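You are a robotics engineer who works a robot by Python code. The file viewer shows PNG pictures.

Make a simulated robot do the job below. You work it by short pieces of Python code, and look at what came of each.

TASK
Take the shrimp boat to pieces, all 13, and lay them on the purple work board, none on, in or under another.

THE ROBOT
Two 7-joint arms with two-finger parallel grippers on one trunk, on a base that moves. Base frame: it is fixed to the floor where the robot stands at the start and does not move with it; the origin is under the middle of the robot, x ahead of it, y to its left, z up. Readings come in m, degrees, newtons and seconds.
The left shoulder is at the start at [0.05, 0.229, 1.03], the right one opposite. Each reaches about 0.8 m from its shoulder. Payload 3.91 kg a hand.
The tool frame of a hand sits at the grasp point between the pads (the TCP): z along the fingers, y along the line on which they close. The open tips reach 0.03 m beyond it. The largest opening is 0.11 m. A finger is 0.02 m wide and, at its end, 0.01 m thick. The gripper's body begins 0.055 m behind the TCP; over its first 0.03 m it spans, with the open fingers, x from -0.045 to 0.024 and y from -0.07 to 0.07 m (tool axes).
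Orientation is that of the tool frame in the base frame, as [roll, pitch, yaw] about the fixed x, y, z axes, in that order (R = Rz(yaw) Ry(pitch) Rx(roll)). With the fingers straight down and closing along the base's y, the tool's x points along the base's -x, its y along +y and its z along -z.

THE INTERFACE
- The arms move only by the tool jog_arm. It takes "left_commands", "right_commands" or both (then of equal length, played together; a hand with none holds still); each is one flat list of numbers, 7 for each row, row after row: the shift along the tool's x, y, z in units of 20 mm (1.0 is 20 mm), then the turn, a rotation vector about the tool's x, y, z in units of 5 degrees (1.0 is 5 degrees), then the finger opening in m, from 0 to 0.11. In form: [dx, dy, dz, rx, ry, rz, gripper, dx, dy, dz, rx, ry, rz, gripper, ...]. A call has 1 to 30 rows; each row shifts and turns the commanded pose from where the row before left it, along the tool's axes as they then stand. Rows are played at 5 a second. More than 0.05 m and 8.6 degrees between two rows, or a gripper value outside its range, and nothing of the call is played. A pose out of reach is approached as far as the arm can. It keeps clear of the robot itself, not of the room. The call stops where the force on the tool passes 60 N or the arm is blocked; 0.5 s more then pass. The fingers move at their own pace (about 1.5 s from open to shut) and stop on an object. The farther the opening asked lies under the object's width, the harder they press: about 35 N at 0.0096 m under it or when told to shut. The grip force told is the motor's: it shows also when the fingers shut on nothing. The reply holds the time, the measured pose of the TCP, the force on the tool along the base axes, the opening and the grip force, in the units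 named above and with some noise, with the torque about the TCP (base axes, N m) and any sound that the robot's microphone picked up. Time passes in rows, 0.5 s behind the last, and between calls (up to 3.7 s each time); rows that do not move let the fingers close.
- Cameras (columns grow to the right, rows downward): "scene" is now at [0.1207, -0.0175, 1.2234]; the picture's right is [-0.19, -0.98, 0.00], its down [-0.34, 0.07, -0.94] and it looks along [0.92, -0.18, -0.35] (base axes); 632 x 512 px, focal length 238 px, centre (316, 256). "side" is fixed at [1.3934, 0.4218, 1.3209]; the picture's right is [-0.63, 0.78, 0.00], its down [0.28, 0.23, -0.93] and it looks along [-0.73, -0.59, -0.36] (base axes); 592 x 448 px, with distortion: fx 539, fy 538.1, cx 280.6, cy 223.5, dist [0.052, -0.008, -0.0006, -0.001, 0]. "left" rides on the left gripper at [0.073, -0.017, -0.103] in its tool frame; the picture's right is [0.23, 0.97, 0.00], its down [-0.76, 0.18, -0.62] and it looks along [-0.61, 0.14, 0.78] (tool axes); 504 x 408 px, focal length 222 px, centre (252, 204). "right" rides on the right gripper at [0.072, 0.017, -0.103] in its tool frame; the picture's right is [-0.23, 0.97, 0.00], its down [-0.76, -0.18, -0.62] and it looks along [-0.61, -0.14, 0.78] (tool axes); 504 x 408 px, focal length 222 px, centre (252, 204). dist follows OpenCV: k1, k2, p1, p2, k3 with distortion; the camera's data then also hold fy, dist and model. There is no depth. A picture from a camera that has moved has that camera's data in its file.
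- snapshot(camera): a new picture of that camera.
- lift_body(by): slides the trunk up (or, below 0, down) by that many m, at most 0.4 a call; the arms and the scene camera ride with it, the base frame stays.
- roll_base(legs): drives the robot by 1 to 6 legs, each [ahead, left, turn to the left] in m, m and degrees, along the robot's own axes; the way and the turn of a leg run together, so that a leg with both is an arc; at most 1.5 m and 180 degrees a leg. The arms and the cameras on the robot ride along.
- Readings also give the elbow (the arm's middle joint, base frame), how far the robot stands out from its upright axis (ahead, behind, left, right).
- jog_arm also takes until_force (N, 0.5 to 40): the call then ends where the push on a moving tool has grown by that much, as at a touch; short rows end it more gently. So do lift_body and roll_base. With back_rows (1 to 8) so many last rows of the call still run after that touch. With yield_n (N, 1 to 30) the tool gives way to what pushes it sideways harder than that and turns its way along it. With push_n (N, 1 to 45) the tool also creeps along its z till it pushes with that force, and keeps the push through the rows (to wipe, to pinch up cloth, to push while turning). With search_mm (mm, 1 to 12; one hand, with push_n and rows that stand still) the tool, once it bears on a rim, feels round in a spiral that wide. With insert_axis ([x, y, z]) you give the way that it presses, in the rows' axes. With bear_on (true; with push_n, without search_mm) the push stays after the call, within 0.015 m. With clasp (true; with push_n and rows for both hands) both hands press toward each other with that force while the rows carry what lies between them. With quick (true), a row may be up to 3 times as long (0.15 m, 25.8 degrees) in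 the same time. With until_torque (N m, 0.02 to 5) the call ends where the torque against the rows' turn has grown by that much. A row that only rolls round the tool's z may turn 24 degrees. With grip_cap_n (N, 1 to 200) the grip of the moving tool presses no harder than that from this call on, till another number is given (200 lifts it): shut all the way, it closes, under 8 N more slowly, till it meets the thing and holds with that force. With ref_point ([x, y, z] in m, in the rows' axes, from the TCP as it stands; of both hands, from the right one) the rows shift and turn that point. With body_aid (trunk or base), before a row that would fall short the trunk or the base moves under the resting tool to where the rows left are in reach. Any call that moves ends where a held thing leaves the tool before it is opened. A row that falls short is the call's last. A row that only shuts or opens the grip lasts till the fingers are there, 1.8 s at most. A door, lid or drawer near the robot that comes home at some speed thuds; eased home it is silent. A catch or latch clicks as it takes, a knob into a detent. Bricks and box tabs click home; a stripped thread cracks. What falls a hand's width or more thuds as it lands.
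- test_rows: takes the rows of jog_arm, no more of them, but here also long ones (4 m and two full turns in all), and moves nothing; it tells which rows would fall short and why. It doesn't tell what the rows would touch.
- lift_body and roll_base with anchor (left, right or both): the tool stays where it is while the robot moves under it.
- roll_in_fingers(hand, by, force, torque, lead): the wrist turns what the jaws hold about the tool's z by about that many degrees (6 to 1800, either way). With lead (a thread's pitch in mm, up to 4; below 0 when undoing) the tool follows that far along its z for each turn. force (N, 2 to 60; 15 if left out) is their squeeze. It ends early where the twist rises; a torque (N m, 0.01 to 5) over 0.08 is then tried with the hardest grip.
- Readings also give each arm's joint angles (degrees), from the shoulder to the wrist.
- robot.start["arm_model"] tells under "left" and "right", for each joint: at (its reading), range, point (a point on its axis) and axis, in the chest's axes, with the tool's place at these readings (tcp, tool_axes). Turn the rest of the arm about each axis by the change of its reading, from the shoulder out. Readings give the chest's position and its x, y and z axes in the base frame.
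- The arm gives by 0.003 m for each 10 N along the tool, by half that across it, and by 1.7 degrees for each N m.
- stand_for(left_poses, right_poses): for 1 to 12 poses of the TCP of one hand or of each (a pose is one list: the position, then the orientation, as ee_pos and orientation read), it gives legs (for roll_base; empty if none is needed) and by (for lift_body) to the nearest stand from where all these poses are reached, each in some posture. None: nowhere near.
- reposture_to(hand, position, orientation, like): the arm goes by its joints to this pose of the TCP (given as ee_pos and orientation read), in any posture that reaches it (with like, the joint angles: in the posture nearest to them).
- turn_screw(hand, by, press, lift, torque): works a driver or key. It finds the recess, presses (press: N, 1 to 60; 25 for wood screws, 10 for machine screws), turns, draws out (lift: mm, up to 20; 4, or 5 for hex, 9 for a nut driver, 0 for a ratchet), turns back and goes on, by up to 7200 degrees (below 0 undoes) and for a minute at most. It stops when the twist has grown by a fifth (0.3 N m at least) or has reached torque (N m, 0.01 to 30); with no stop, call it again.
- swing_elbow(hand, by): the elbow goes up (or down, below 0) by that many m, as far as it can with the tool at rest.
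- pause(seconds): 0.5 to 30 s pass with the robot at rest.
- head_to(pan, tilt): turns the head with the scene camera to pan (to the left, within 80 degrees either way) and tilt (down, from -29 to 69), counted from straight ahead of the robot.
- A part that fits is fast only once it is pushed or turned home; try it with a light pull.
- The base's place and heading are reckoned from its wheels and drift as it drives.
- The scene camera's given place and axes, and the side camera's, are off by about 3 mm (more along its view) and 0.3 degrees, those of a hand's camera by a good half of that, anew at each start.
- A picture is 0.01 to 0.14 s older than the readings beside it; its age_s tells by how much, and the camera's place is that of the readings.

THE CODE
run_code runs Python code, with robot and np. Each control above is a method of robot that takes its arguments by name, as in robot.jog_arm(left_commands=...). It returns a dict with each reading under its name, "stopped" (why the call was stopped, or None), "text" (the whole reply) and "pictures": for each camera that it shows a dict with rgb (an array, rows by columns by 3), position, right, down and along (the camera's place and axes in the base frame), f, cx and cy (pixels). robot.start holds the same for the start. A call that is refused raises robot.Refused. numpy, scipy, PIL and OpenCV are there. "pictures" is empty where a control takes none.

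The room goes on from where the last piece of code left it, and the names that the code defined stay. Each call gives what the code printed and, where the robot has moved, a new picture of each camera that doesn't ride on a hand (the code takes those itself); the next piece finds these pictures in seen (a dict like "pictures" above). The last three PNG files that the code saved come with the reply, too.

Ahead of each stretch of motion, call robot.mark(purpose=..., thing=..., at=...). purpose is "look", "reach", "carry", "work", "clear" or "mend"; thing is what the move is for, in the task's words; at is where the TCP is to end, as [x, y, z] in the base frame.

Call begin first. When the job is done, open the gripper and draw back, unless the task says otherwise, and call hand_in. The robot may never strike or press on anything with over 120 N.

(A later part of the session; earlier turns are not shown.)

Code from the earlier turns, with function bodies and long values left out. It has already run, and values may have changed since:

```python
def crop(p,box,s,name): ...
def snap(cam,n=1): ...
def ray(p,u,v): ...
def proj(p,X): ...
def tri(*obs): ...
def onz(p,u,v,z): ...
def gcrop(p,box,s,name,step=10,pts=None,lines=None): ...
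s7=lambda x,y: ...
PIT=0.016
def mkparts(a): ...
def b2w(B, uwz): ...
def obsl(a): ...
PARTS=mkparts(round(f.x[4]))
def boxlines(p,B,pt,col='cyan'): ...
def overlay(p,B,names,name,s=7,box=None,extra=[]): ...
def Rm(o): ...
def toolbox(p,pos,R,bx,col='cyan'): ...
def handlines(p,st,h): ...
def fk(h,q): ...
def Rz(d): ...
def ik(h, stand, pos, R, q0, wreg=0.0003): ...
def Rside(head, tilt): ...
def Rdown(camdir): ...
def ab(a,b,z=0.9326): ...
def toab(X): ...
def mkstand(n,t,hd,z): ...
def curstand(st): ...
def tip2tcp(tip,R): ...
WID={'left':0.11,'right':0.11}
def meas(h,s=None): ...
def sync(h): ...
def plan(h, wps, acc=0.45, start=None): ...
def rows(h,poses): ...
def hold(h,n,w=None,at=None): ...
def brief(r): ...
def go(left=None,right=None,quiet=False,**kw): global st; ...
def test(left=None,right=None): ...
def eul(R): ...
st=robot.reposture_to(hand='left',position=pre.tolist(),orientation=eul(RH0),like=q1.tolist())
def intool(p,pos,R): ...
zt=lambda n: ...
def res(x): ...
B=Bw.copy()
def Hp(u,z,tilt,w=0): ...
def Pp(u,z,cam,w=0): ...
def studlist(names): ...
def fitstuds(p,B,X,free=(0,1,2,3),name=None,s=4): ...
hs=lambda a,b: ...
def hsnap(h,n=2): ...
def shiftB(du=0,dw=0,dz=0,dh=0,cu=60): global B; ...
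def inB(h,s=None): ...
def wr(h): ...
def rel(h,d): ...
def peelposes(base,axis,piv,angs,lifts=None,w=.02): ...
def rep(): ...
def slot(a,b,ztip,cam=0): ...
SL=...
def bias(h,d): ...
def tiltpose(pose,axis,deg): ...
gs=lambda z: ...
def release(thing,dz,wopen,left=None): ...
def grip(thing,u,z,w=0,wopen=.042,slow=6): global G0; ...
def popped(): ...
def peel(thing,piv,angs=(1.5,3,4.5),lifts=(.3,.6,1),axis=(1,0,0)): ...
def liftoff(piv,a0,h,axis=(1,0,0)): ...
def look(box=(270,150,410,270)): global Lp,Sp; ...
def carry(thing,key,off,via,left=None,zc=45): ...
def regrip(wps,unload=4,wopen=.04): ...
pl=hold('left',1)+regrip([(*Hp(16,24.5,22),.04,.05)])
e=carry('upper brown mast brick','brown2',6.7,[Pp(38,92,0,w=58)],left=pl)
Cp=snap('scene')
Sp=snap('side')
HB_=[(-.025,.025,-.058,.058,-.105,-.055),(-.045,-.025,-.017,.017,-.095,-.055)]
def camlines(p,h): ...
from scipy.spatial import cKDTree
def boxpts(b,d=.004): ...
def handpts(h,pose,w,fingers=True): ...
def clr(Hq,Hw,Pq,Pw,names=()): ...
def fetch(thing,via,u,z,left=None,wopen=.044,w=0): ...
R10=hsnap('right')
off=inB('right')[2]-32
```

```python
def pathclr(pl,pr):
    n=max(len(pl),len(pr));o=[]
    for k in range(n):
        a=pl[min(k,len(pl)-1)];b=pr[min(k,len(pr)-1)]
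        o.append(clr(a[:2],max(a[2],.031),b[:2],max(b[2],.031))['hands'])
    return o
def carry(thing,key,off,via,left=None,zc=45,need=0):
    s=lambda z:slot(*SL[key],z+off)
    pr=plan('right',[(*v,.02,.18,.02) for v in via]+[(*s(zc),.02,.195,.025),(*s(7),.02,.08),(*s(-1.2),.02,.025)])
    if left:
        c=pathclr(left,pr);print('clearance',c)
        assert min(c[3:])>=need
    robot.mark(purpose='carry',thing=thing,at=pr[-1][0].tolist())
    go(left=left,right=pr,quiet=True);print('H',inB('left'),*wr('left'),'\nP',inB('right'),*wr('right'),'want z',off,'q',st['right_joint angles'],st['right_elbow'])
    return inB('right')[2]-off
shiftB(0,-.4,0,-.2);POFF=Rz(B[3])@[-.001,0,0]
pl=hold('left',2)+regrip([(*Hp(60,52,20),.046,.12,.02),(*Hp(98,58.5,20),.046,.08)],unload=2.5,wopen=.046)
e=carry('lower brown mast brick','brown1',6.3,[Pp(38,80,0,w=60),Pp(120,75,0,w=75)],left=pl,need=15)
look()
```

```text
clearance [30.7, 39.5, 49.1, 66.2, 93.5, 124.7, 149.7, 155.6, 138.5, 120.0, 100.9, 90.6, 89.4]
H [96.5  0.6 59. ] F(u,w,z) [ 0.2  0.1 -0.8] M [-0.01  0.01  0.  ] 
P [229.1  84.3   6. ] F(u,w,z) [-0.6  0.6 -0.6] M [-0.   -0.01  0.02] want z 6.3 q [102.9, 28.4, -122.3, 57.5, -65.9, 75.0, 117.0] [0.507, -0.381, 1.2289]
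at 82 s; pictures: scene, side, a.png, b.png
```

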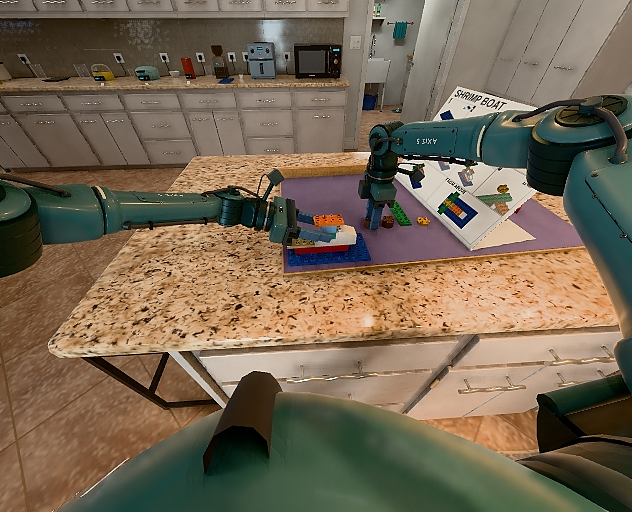

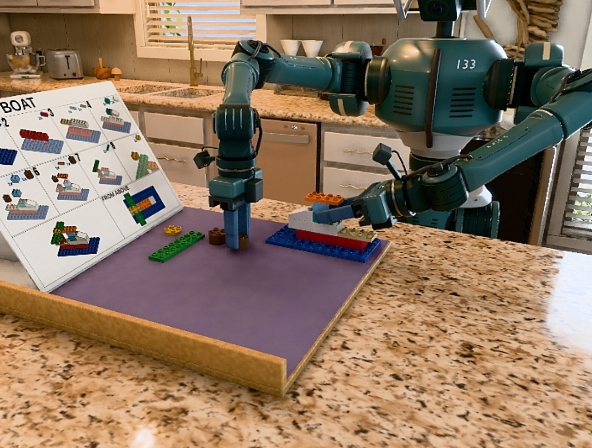

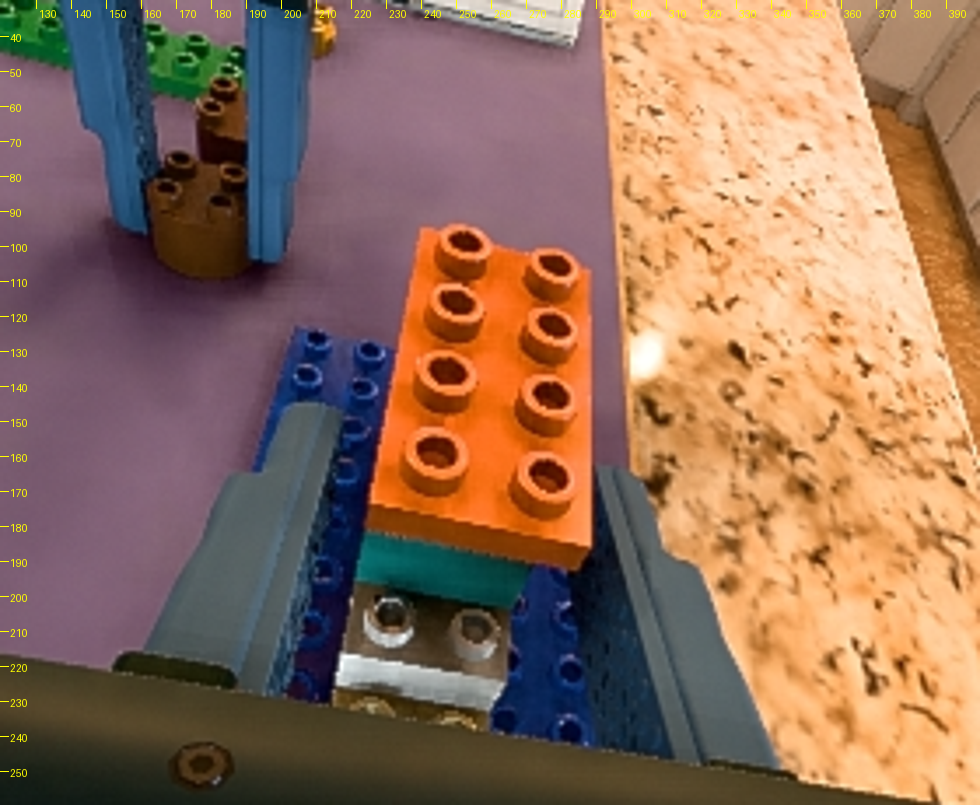

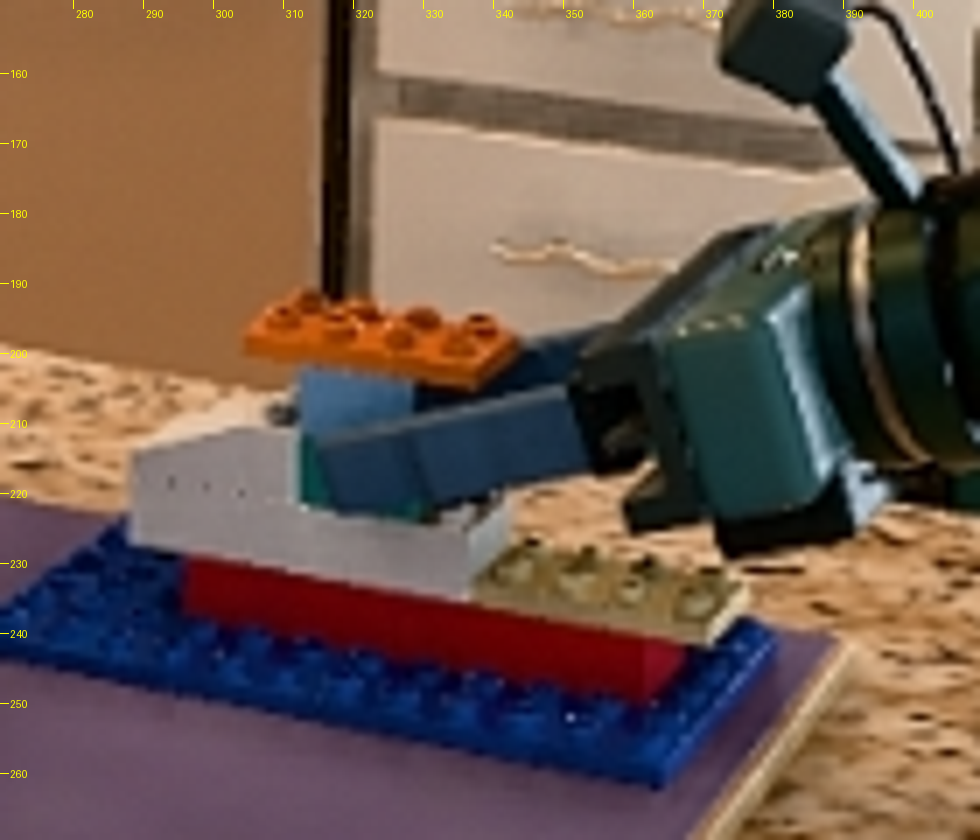

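```python
release('lower brown mast brick',e+.6,.041,left=hold('left',1,.02))
fetch('orange roof plate',[Pp(170,118,0,w=45),Pp(97,122,0)],97,98,left=plan('left',[(*rel('left',[0,0,-4]),.02,.01)]))
R10=hsnap('right');BR=fitstuds(R10,B,studlist([('orange',hs(4,8),[-.5,.5]),('blue',hs(8,12),[-2.5,2.5])]),name='a.png')
```

```text
released at [227.3  83.3   6.2] ('F(u,w,z)', array([-0.5, -0.6, -0.7]), 'M', array([ 0.01, -0.04,  0.03]))
H [96.3  0.6 59.1] F(u,w,z) [-0.   0.4  9.6] M [-0.08 -0.1  -0.15] 0.031 
P [96.4  1.4 99.1]
fit [  0.6097  -0.0024   0.9313 -77.6911] shift u,w,z mm [-1.1 -2.  -0.1] dhead -0.04 score 0.46
at 86 s; pictures: scene, side, a.png
```

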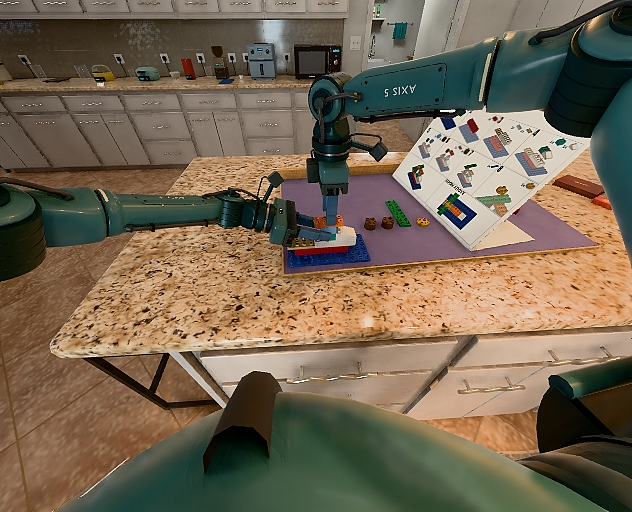

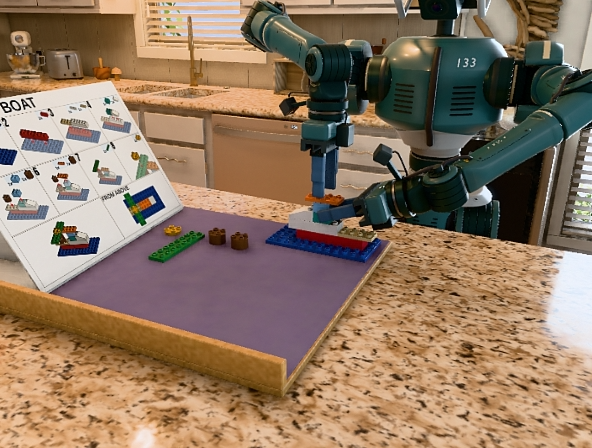

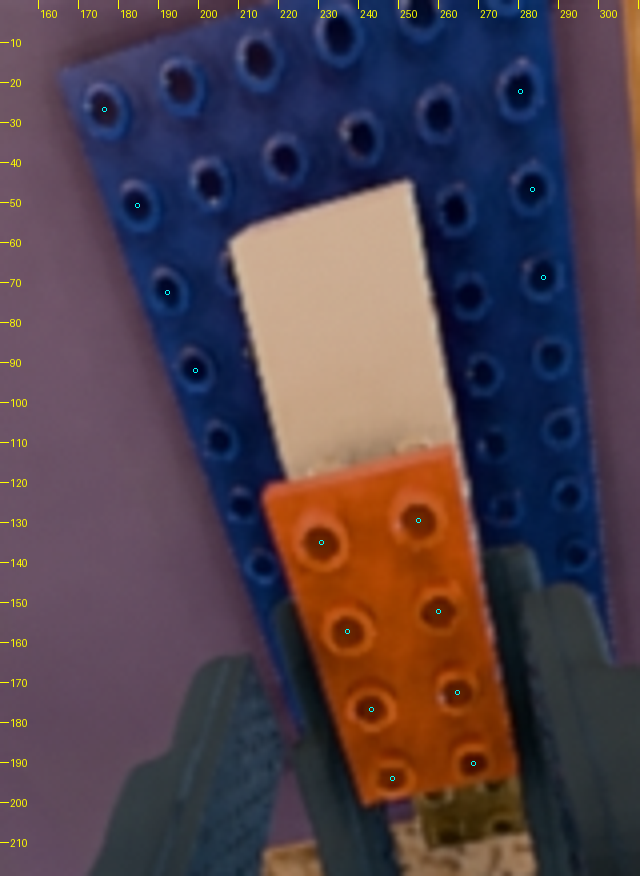

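```python
grip('orange roof plate',97,83.0,w=-1.5);off=inB('right')[2]-83.2
if peel('orange roof plate',[0,-16,-1]): liftoff([0,-16,-1],4.5,22)
look();print(off)
```

```text
H [96.3  0.7 59. ] F(u,w,z) [-0.2 -0.9  9.4] M [-0.05 -0.04  0.08] 
  P [96.6  0.4 85. ] F(u,w,z) [-1.   2.7 -0.7] M [0.1  0.03 0.01] rot [ 0.3 -0.3 -0.1] w 0.0308 []
  H [96.4  0.6 59. ] F(u,w,z) [-0.6 -1.9  9.7] M [ 0.02 -0.   -0.01] 
  P [96.5  1.  85.2] F(u,w,z) [-0.5  3.1 -1.9] M [ 0.01 -0.01  0.02] rot [ 4.2 -0.1 -0.2] w 0.0308 ['heard: pop']
  H [96.7  0.5 59.1] F(u,w,z) [ 0.5 -0.7  9. ] M [-0.05 -0.08 -0.07] 
  P [ 96.8  -0.5 106. ] F(u,w,z) [-0.1  0.4  0.7] M [-0.02  0.01 -0.04] rot [ 0.8  0.1 -0.4] w 0.0308 []
1.7999999999999972
at 90 s; pictures: scene, side, a.png, b.png
```

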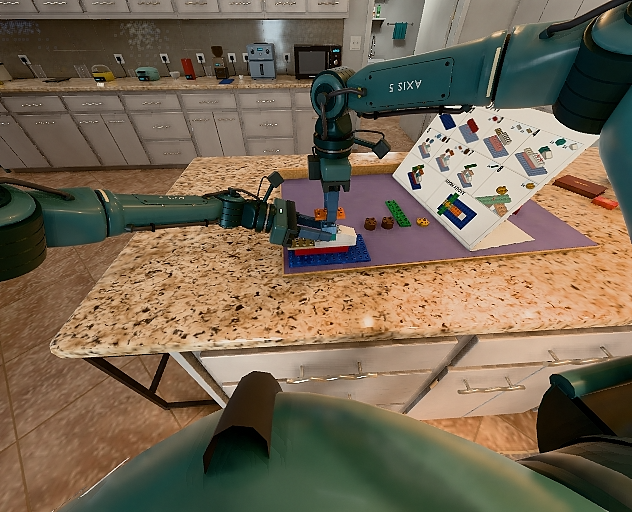

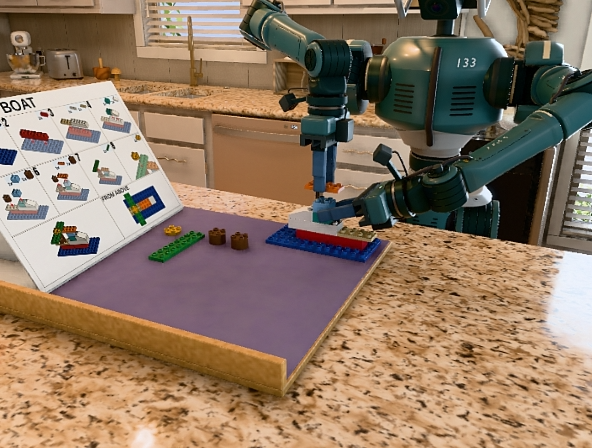

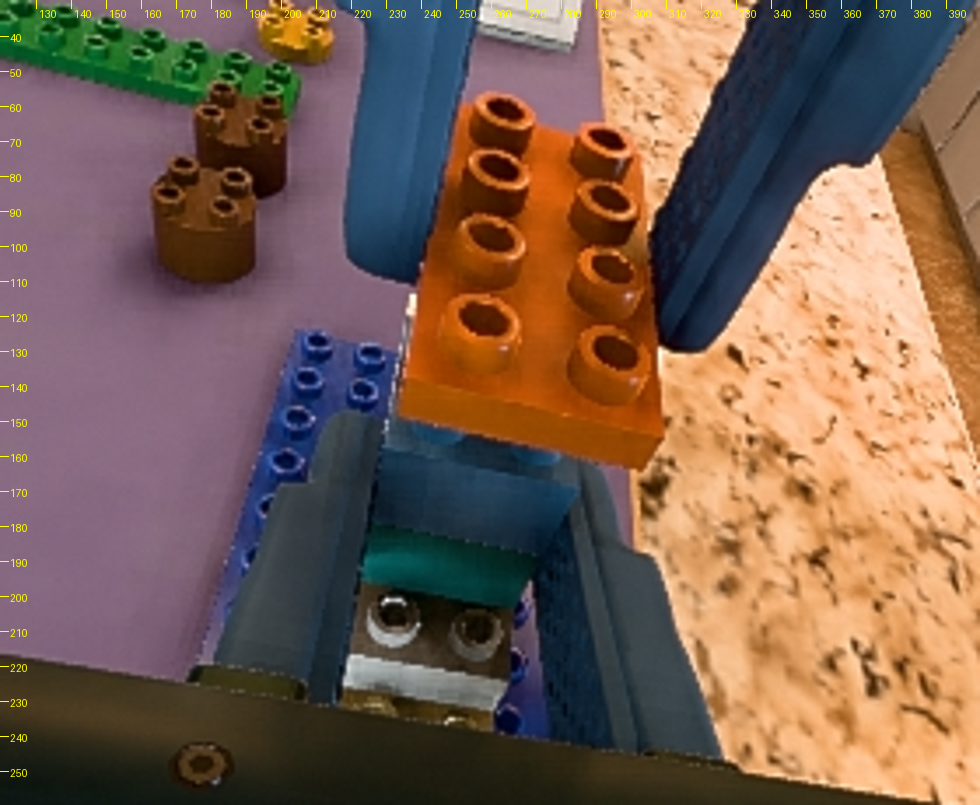

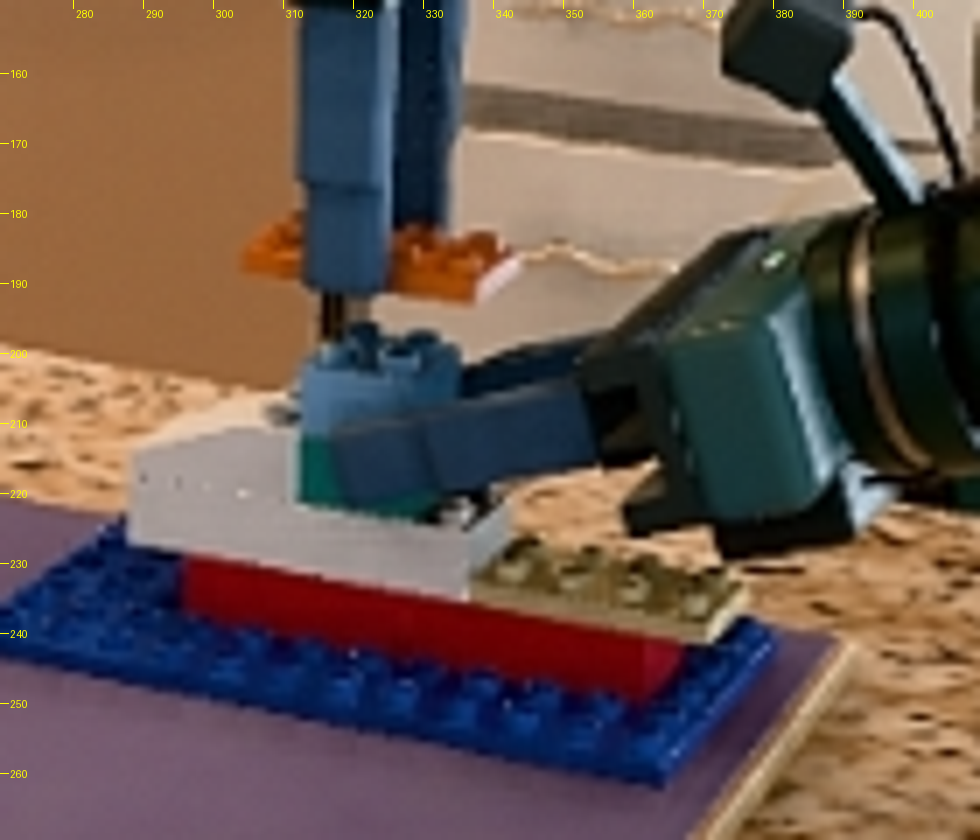

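```python
pl=hold('left',1)+regrip([(*Hp(96,42,30),.042,.06)],unload=3.5,wopen=.042)
e=carry('orange roof plate','orange',1.5,[Pp(110,108,0,w=70)],left=pl,need=8,zc=60)
look((220,150,410,280))
```

```text
clearance [34.3, 33.8, 34.2, 24.6, 26.9, 24.0, 23.2, 23.2, 23.3, 23.3]
H [96.2 -1.1 42.7] F(u,w,z) [-0.2  0.1  0.5] M [ 0.03  0.01 -0.01] 
P [117.7  83.5   1.5] F(u,w,z) [ 0.1  0.3 -0.1] M [0.01 0.01 0.  ] want z 1.5 q [99.9, 14.4, -120.4, 51.1, -64.6, 75.4, 125.3] [0.5117, -0.303, 1.2221]
at 93 s; pictures: scene, side, a.png, b.png
```

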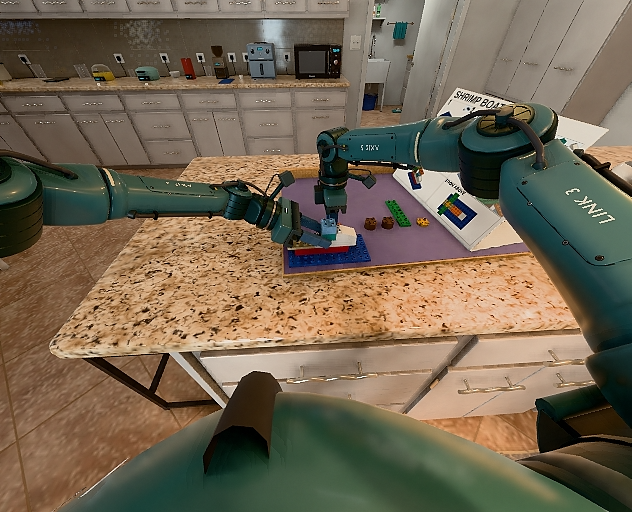

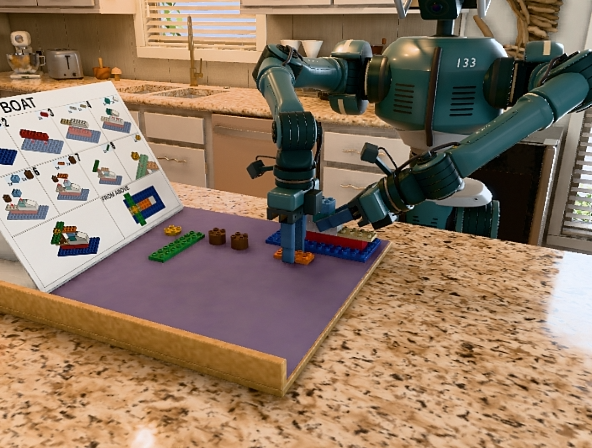

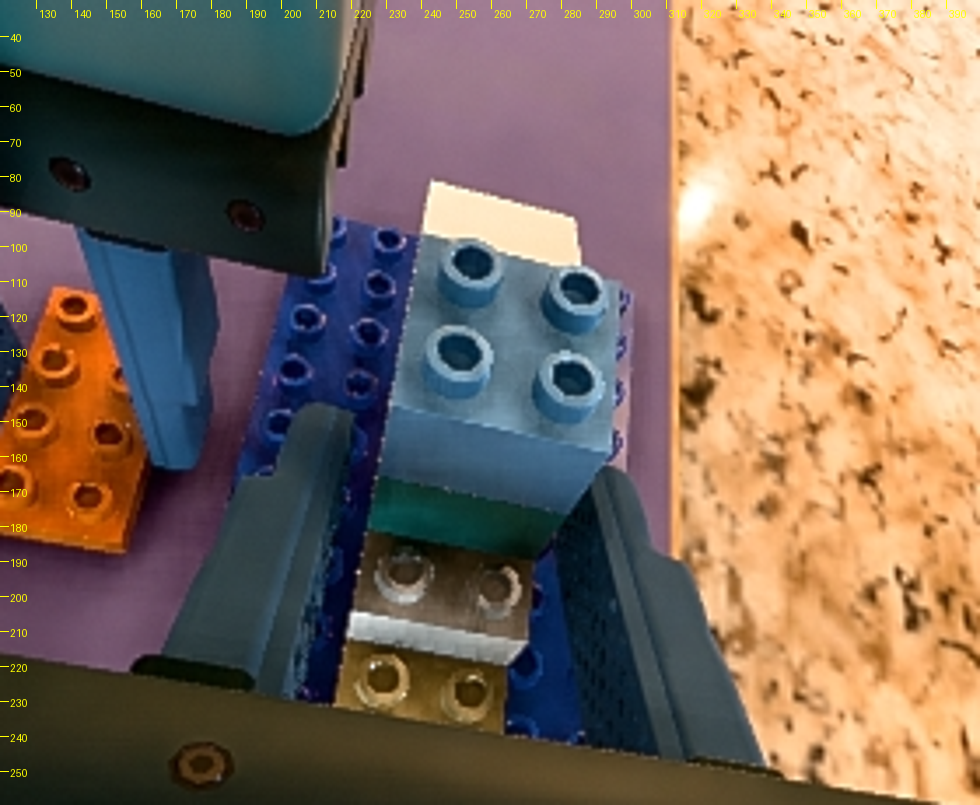

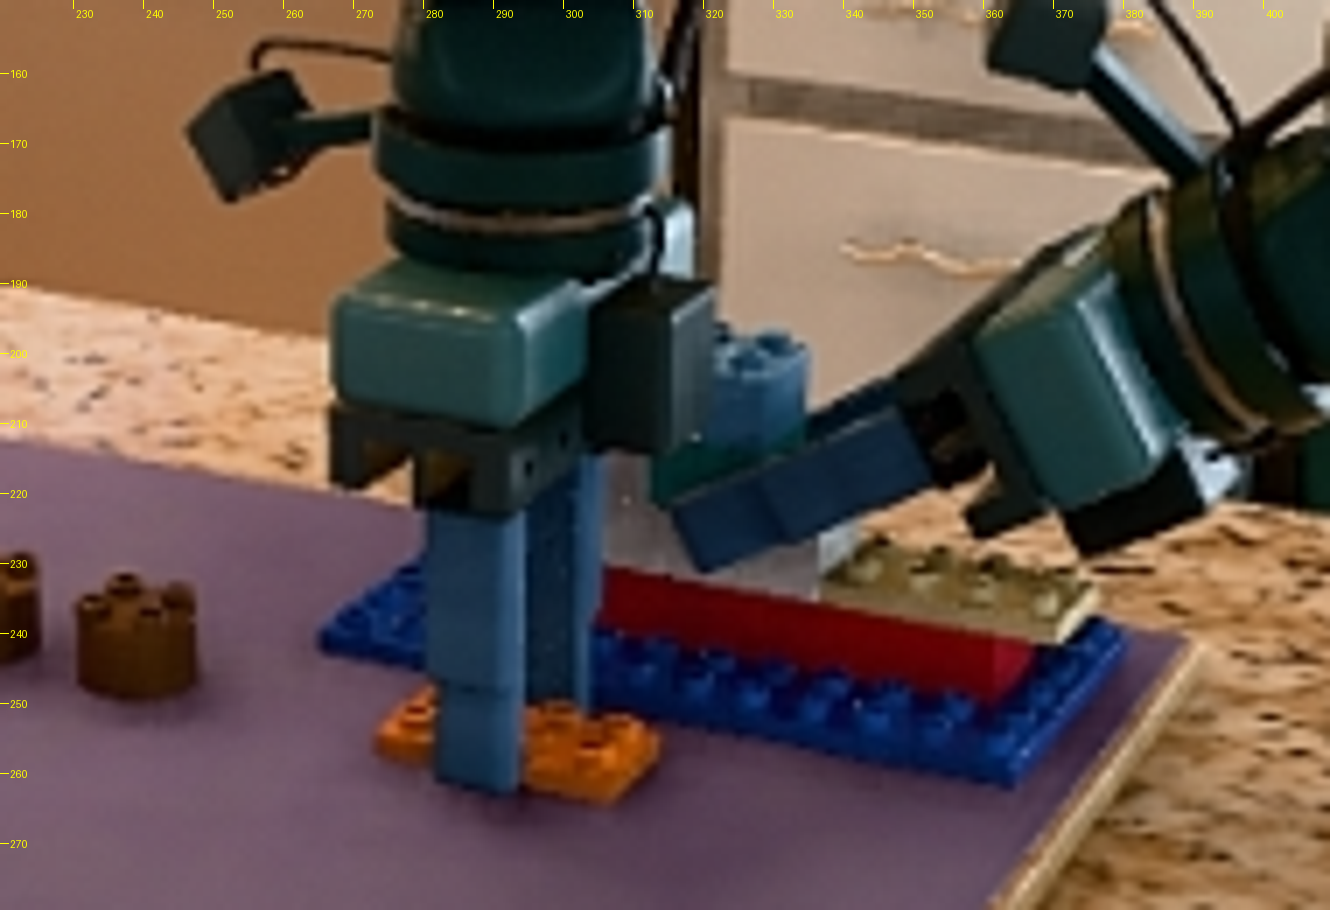

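```python
release('orange roof plate',e+.8,.041,left=[(*rel('left',[0,.5,-1]),.036),(*rel('left',[0,.5,-1]),.02)])
fetch('light blue cabin brick',[Pp(108,112,0,w=70),Pp(98,112,0,w=-1)],98,92,w=-1,left=plan('left',[(*rel('left',[0,0,-4]),.02,.01)]))
R10=hsnap('right');BR=fitstuds(R10,B,studlist([('ltblue',hs(5,7),[-.5,.5]),('blue',hs(8,12),[-2.5,2.5,-1.5])]),name='a.png')
```

```text
released at [116.5  83.2   0.9] ('F(u,w,z)', array([0.2, 1.1, 0.1]), 'M', array([-0.02,  0.  , -0.01]))
H [96.6  0.5 41.7] F(u,w,z) [-3.  -1.2  6.4] M [-0.19 -0.11 -0.05] 0.0309 
P [98.2 -1.5 93.3]
fit [  0.6107  -0.0021   0.9313 -77.7056] shift u,w,z mm [-1.2 -0.9 -0.1] dhead -0.06 score 0.58
at 96 s; pictures: scene, side, a.png
```

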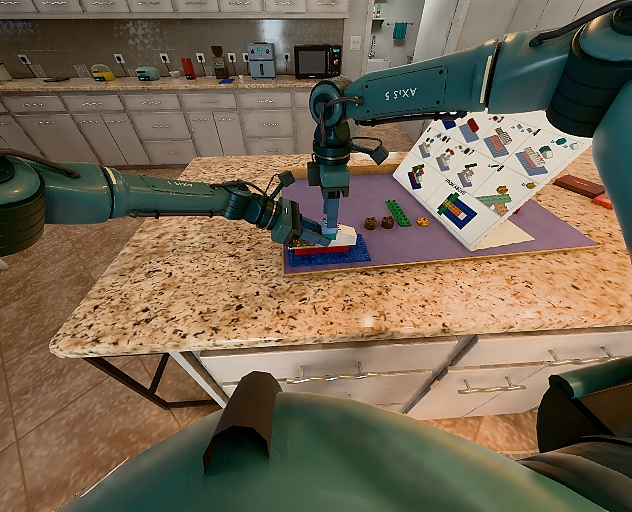

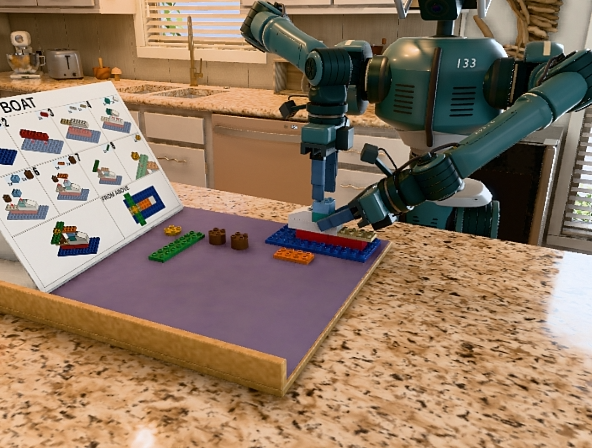

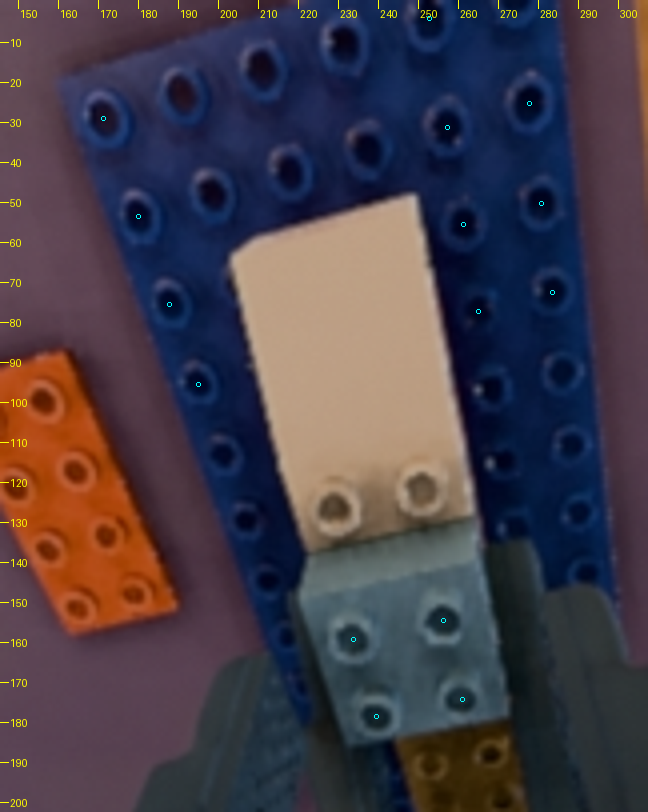

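```python
grip('light blue cabin brick',97,67,w=-.7);off=inB('right')[2]-64
if peel('light blue cabin brick',[0,-16,-4]): liftoff([0,-16,-4],4.5,20)
look();print(off)
```

```text
H [96.8 -0.  41.7] F(u,w,z) [-0.3 -1.8  7.3] M [-0.11  0.12 -0.05] 
  P [96.6  0.5 68.3] F(u,w,z) [-0.9  2.4  0. ] M [ 0.11 -0.02 -0.04] rot [0.2 0.  0.1] w 0.0308 []
  H [96.8 -0.  41.7] F(u,w,z) [-1.4 -1.2  7.8] M [-0.07  0.14 -0.24] 
  P [96.2  0.4 69.6] F(u,w,z) [-0.   2.8 -1.8] M [0.03 0.03 0.05] rot [ 4.5 -0.  -0. ] w 0.0307 ['heard: pop']
  H [97.6  0.1 40.4] F(u,w,z) [ 1.3 -2.1  8.6] M [-0.2   0.21 -0.18] 
  P [96.8  0.1 86.5] F(u,w,z) [ 0.2 -0.1  0. ] M [-0.01 -0.02  0.04] rot [ 0.7 -0.1  0.1] w 0.0307 []
4.299999999999997
at 100 s; pictures: scene, side, a.png, b.png
```

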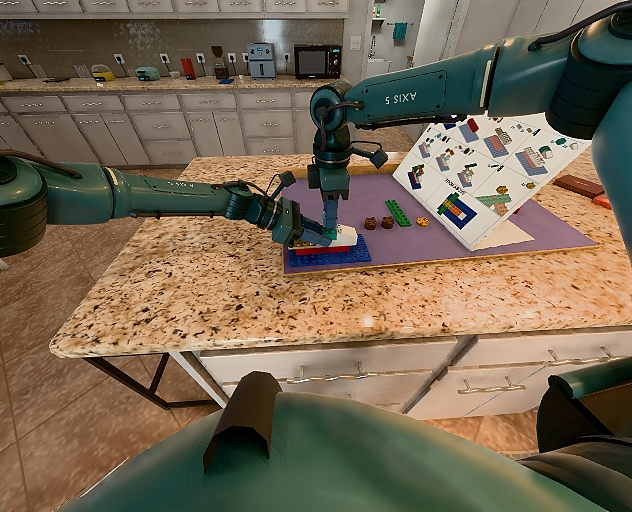

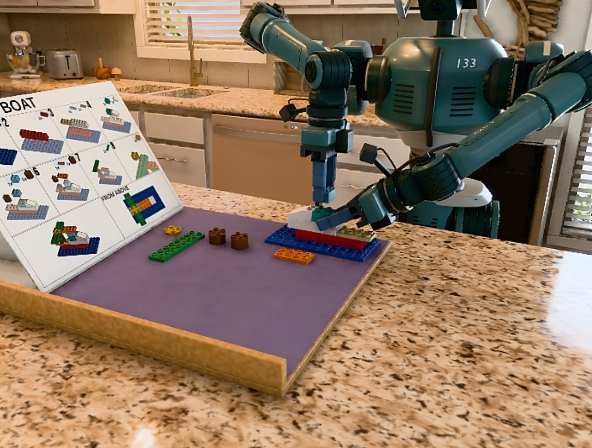

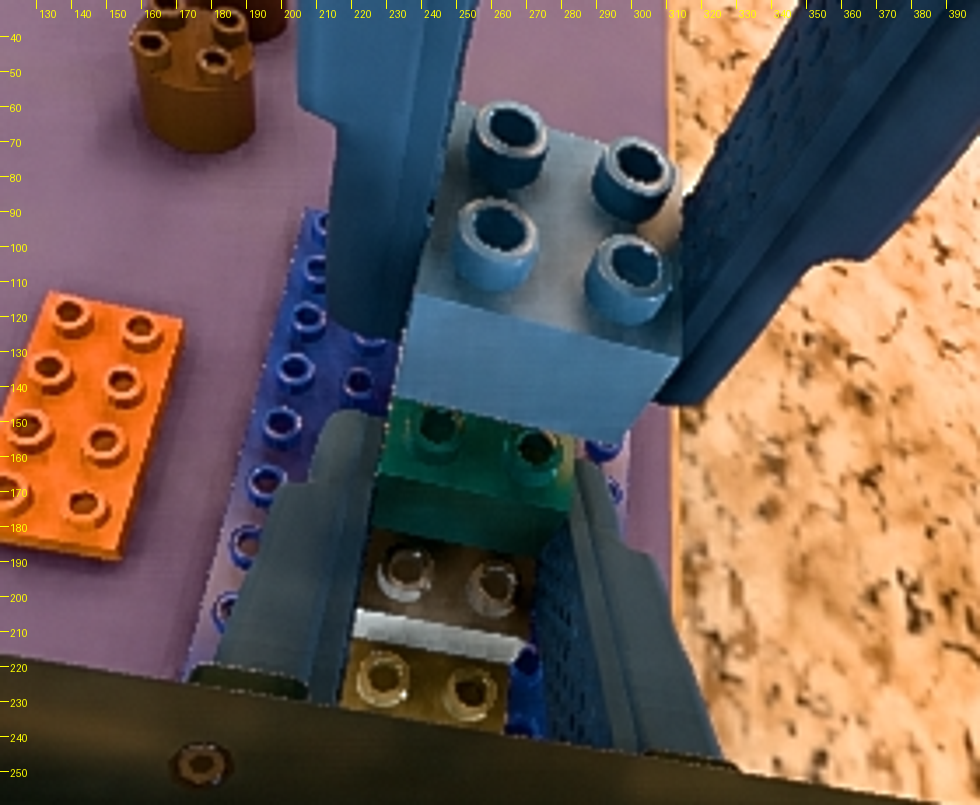

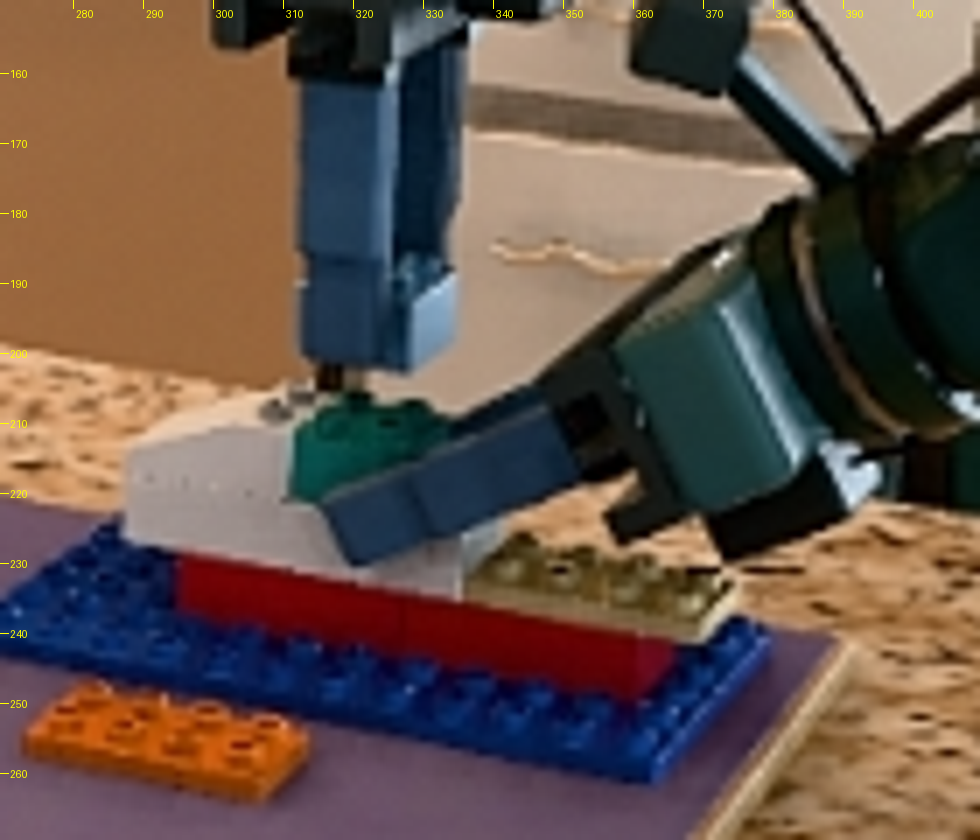

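```python
shiftB(.6,0,0,0)
print(clr(Hp(86,28,33),.031,Pp(98,48,0),.042,['tan']))
pl=hold('left',1)+regrip([(*Hp(86,28,33),.042,.05)],unload=3,wopen=.042)
e=carry('light blue cabin brick','ltblue',4.0,[Pp(135,92,0,w=62)],left=pl,need=8,zc=45)
look((220,150,410,280))
```

```text
{'hands': 7.3, 'bodies': 20.8, 'Hlow': 36.6, 'Hboat': 8.5}
clearance [22.3, 35.8, 46.1, 52.3, 67.5, 77.6, 82.9, 81.7, 79.0, 75.9]
H [86.2  0.4 28.2] F(u,w,z) [-0.5 -0.6  0. ] M [ 0.01 -0.01  0.02] 
P [180.4  85.2   3.1] F(u,w,z) [0.3 0.6 2.9] M [-0.02  0.04  0.01] want z 4.0 q [101.7, 22.6, -121.8, 55.3, -65.0, 74.6, 120.4] [0.5105, -0.3485, 1.2243]
at 103 s; pictures: scene, side, a.png, b.png
```

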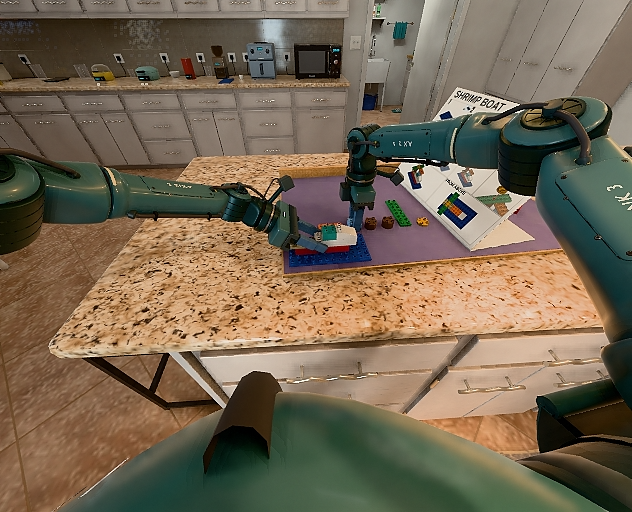

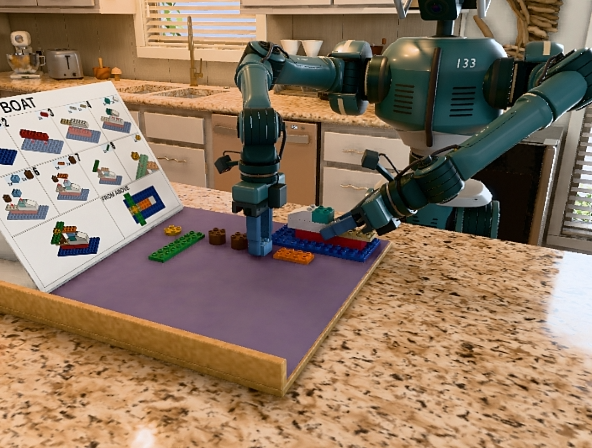

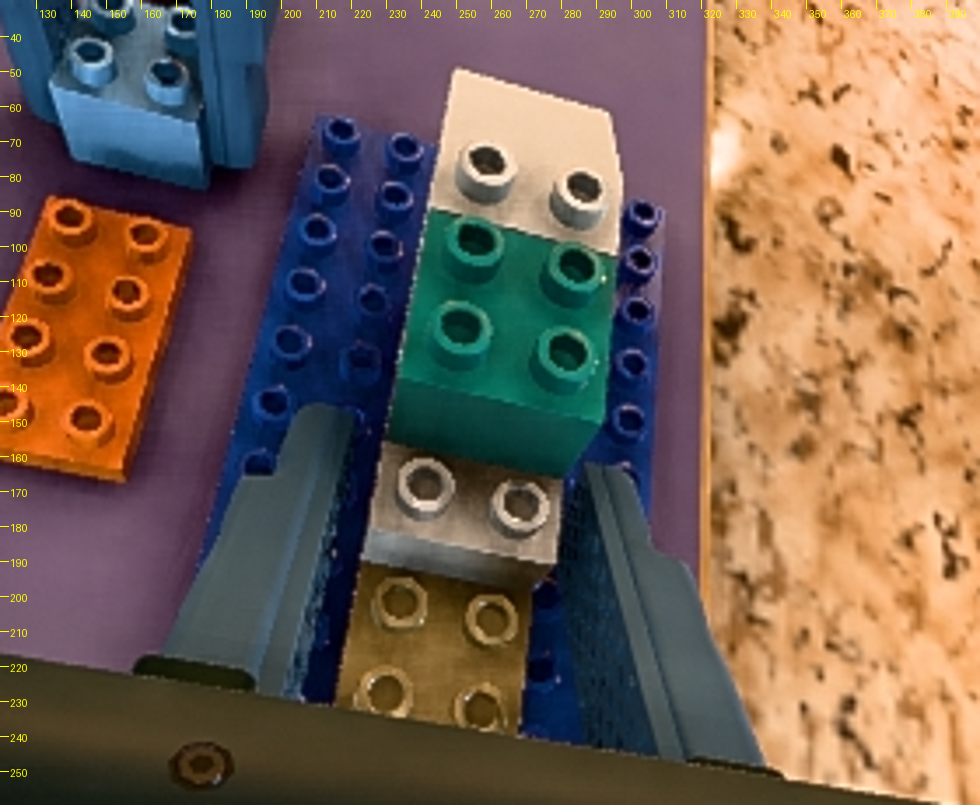

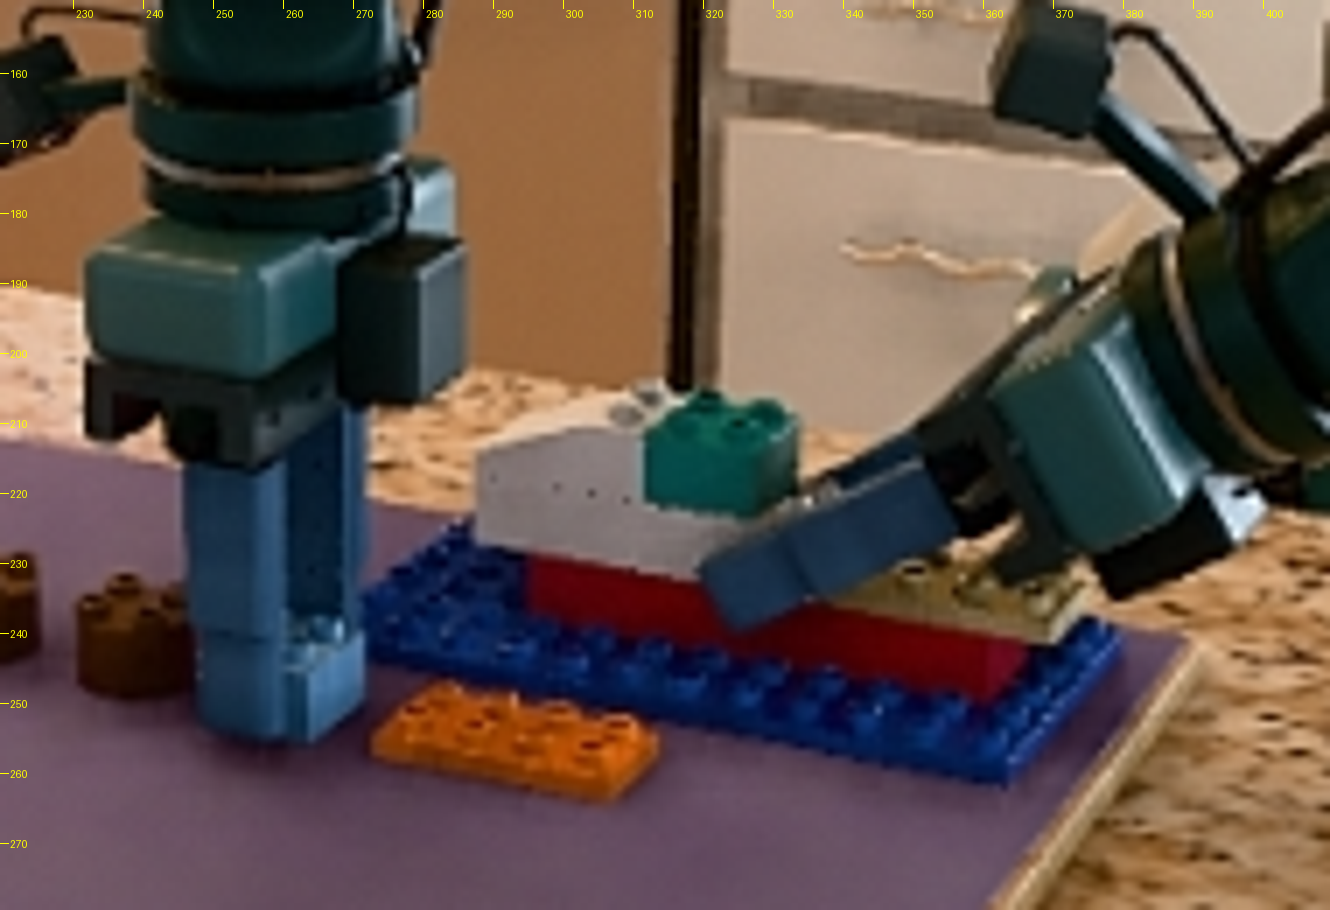

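```python
release('light blue cabin brick',0,.041,left=hold('left',1,.02))
fetch('teal cabin brick',[Pp(150,92,0,w=60),Pp(97,94,0,w=-.5)],97,73,w=-.5,left=plan('left',[(*rel('left',[0,0,-4]),.02,.01)]))
R10=hsnap('right');BR=fitstuds(R10,B,studlist([('teal',hs(5,7),[-.5,.5]),('slope',[7.5],[-.5,.5]),('blue',hs(8,11),[-2.5,2.5,-1.5])]),name='c.png')
d=Rz(B[3]).T@(b2w(BR,[.096,0,0])-b2w(B,[.096,0,0]))*1000
assert np.abs(d).max()<3
grip('teal cabin brick',96.5,47.5,w=-.3);off=inB('right')[2]-44.8
if peel('teal cabin brick',[0,-16,-3.5]): liftoff([0,-16,-3.5],4.5,32)
look();print(off)
```

```text
released at [181.2  84.6   3.8] ('F(u,w,z)', array([-0.2, -0.5,  0.4]), 'M', array([ 0.02, -0.  , -0.02]))
H [86.   0.2 28.5] F(u,w,z) [1.3 0.5 6.6] M [-0.13  0.31  0.05] 0.0311 
P [97.7 -2.9 72.8]
fit [  0.612   -0.0038   0.931  -77.685 ] shift u,w,z mm [ 0.1  0.1 -0.4] dhead -0.03 score 0.54
  H [86.   0.4 28.5] F(u,w,z) [0.8 0.5 7.5] M [-0.02  0.23 -0.1 ] 
  P [95.5 -0.9 47.8] F(u,w,z) [ 0.   0.6 -0.5] M [-0.05  0.    0.01] rot [-0.2  0.  -0.1] w 0.0305 []
  H [86.1  0.2 28.6] F(u,w,z) [ 1.8 -0.1  6.6] M [-0.02  0.15 -0.06] 
  P [96.7  0.1 49.8] F(u,w,z) [-1.2  1.7 -4. ] M [-0.01  0.1  -0.06] rot [ 4.4  0.1 -0.3] w 0.0306 ['heard: pop']
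  H [86.   1.7 29.1] F(u,w,z) [0.7 0.  6.8] M [-0.17  0.2  -0.03] 
  P [95.6 -1.4 79.7] F(u,w,z) [ 0.4 -1.1  0. ] M [0.03 0.03 0.01] rot [-0.  -0.2 -0.1] w 0.0306 []
3.0
at 110 s; pictures: scene, side, c.png, a.png, b.png
```

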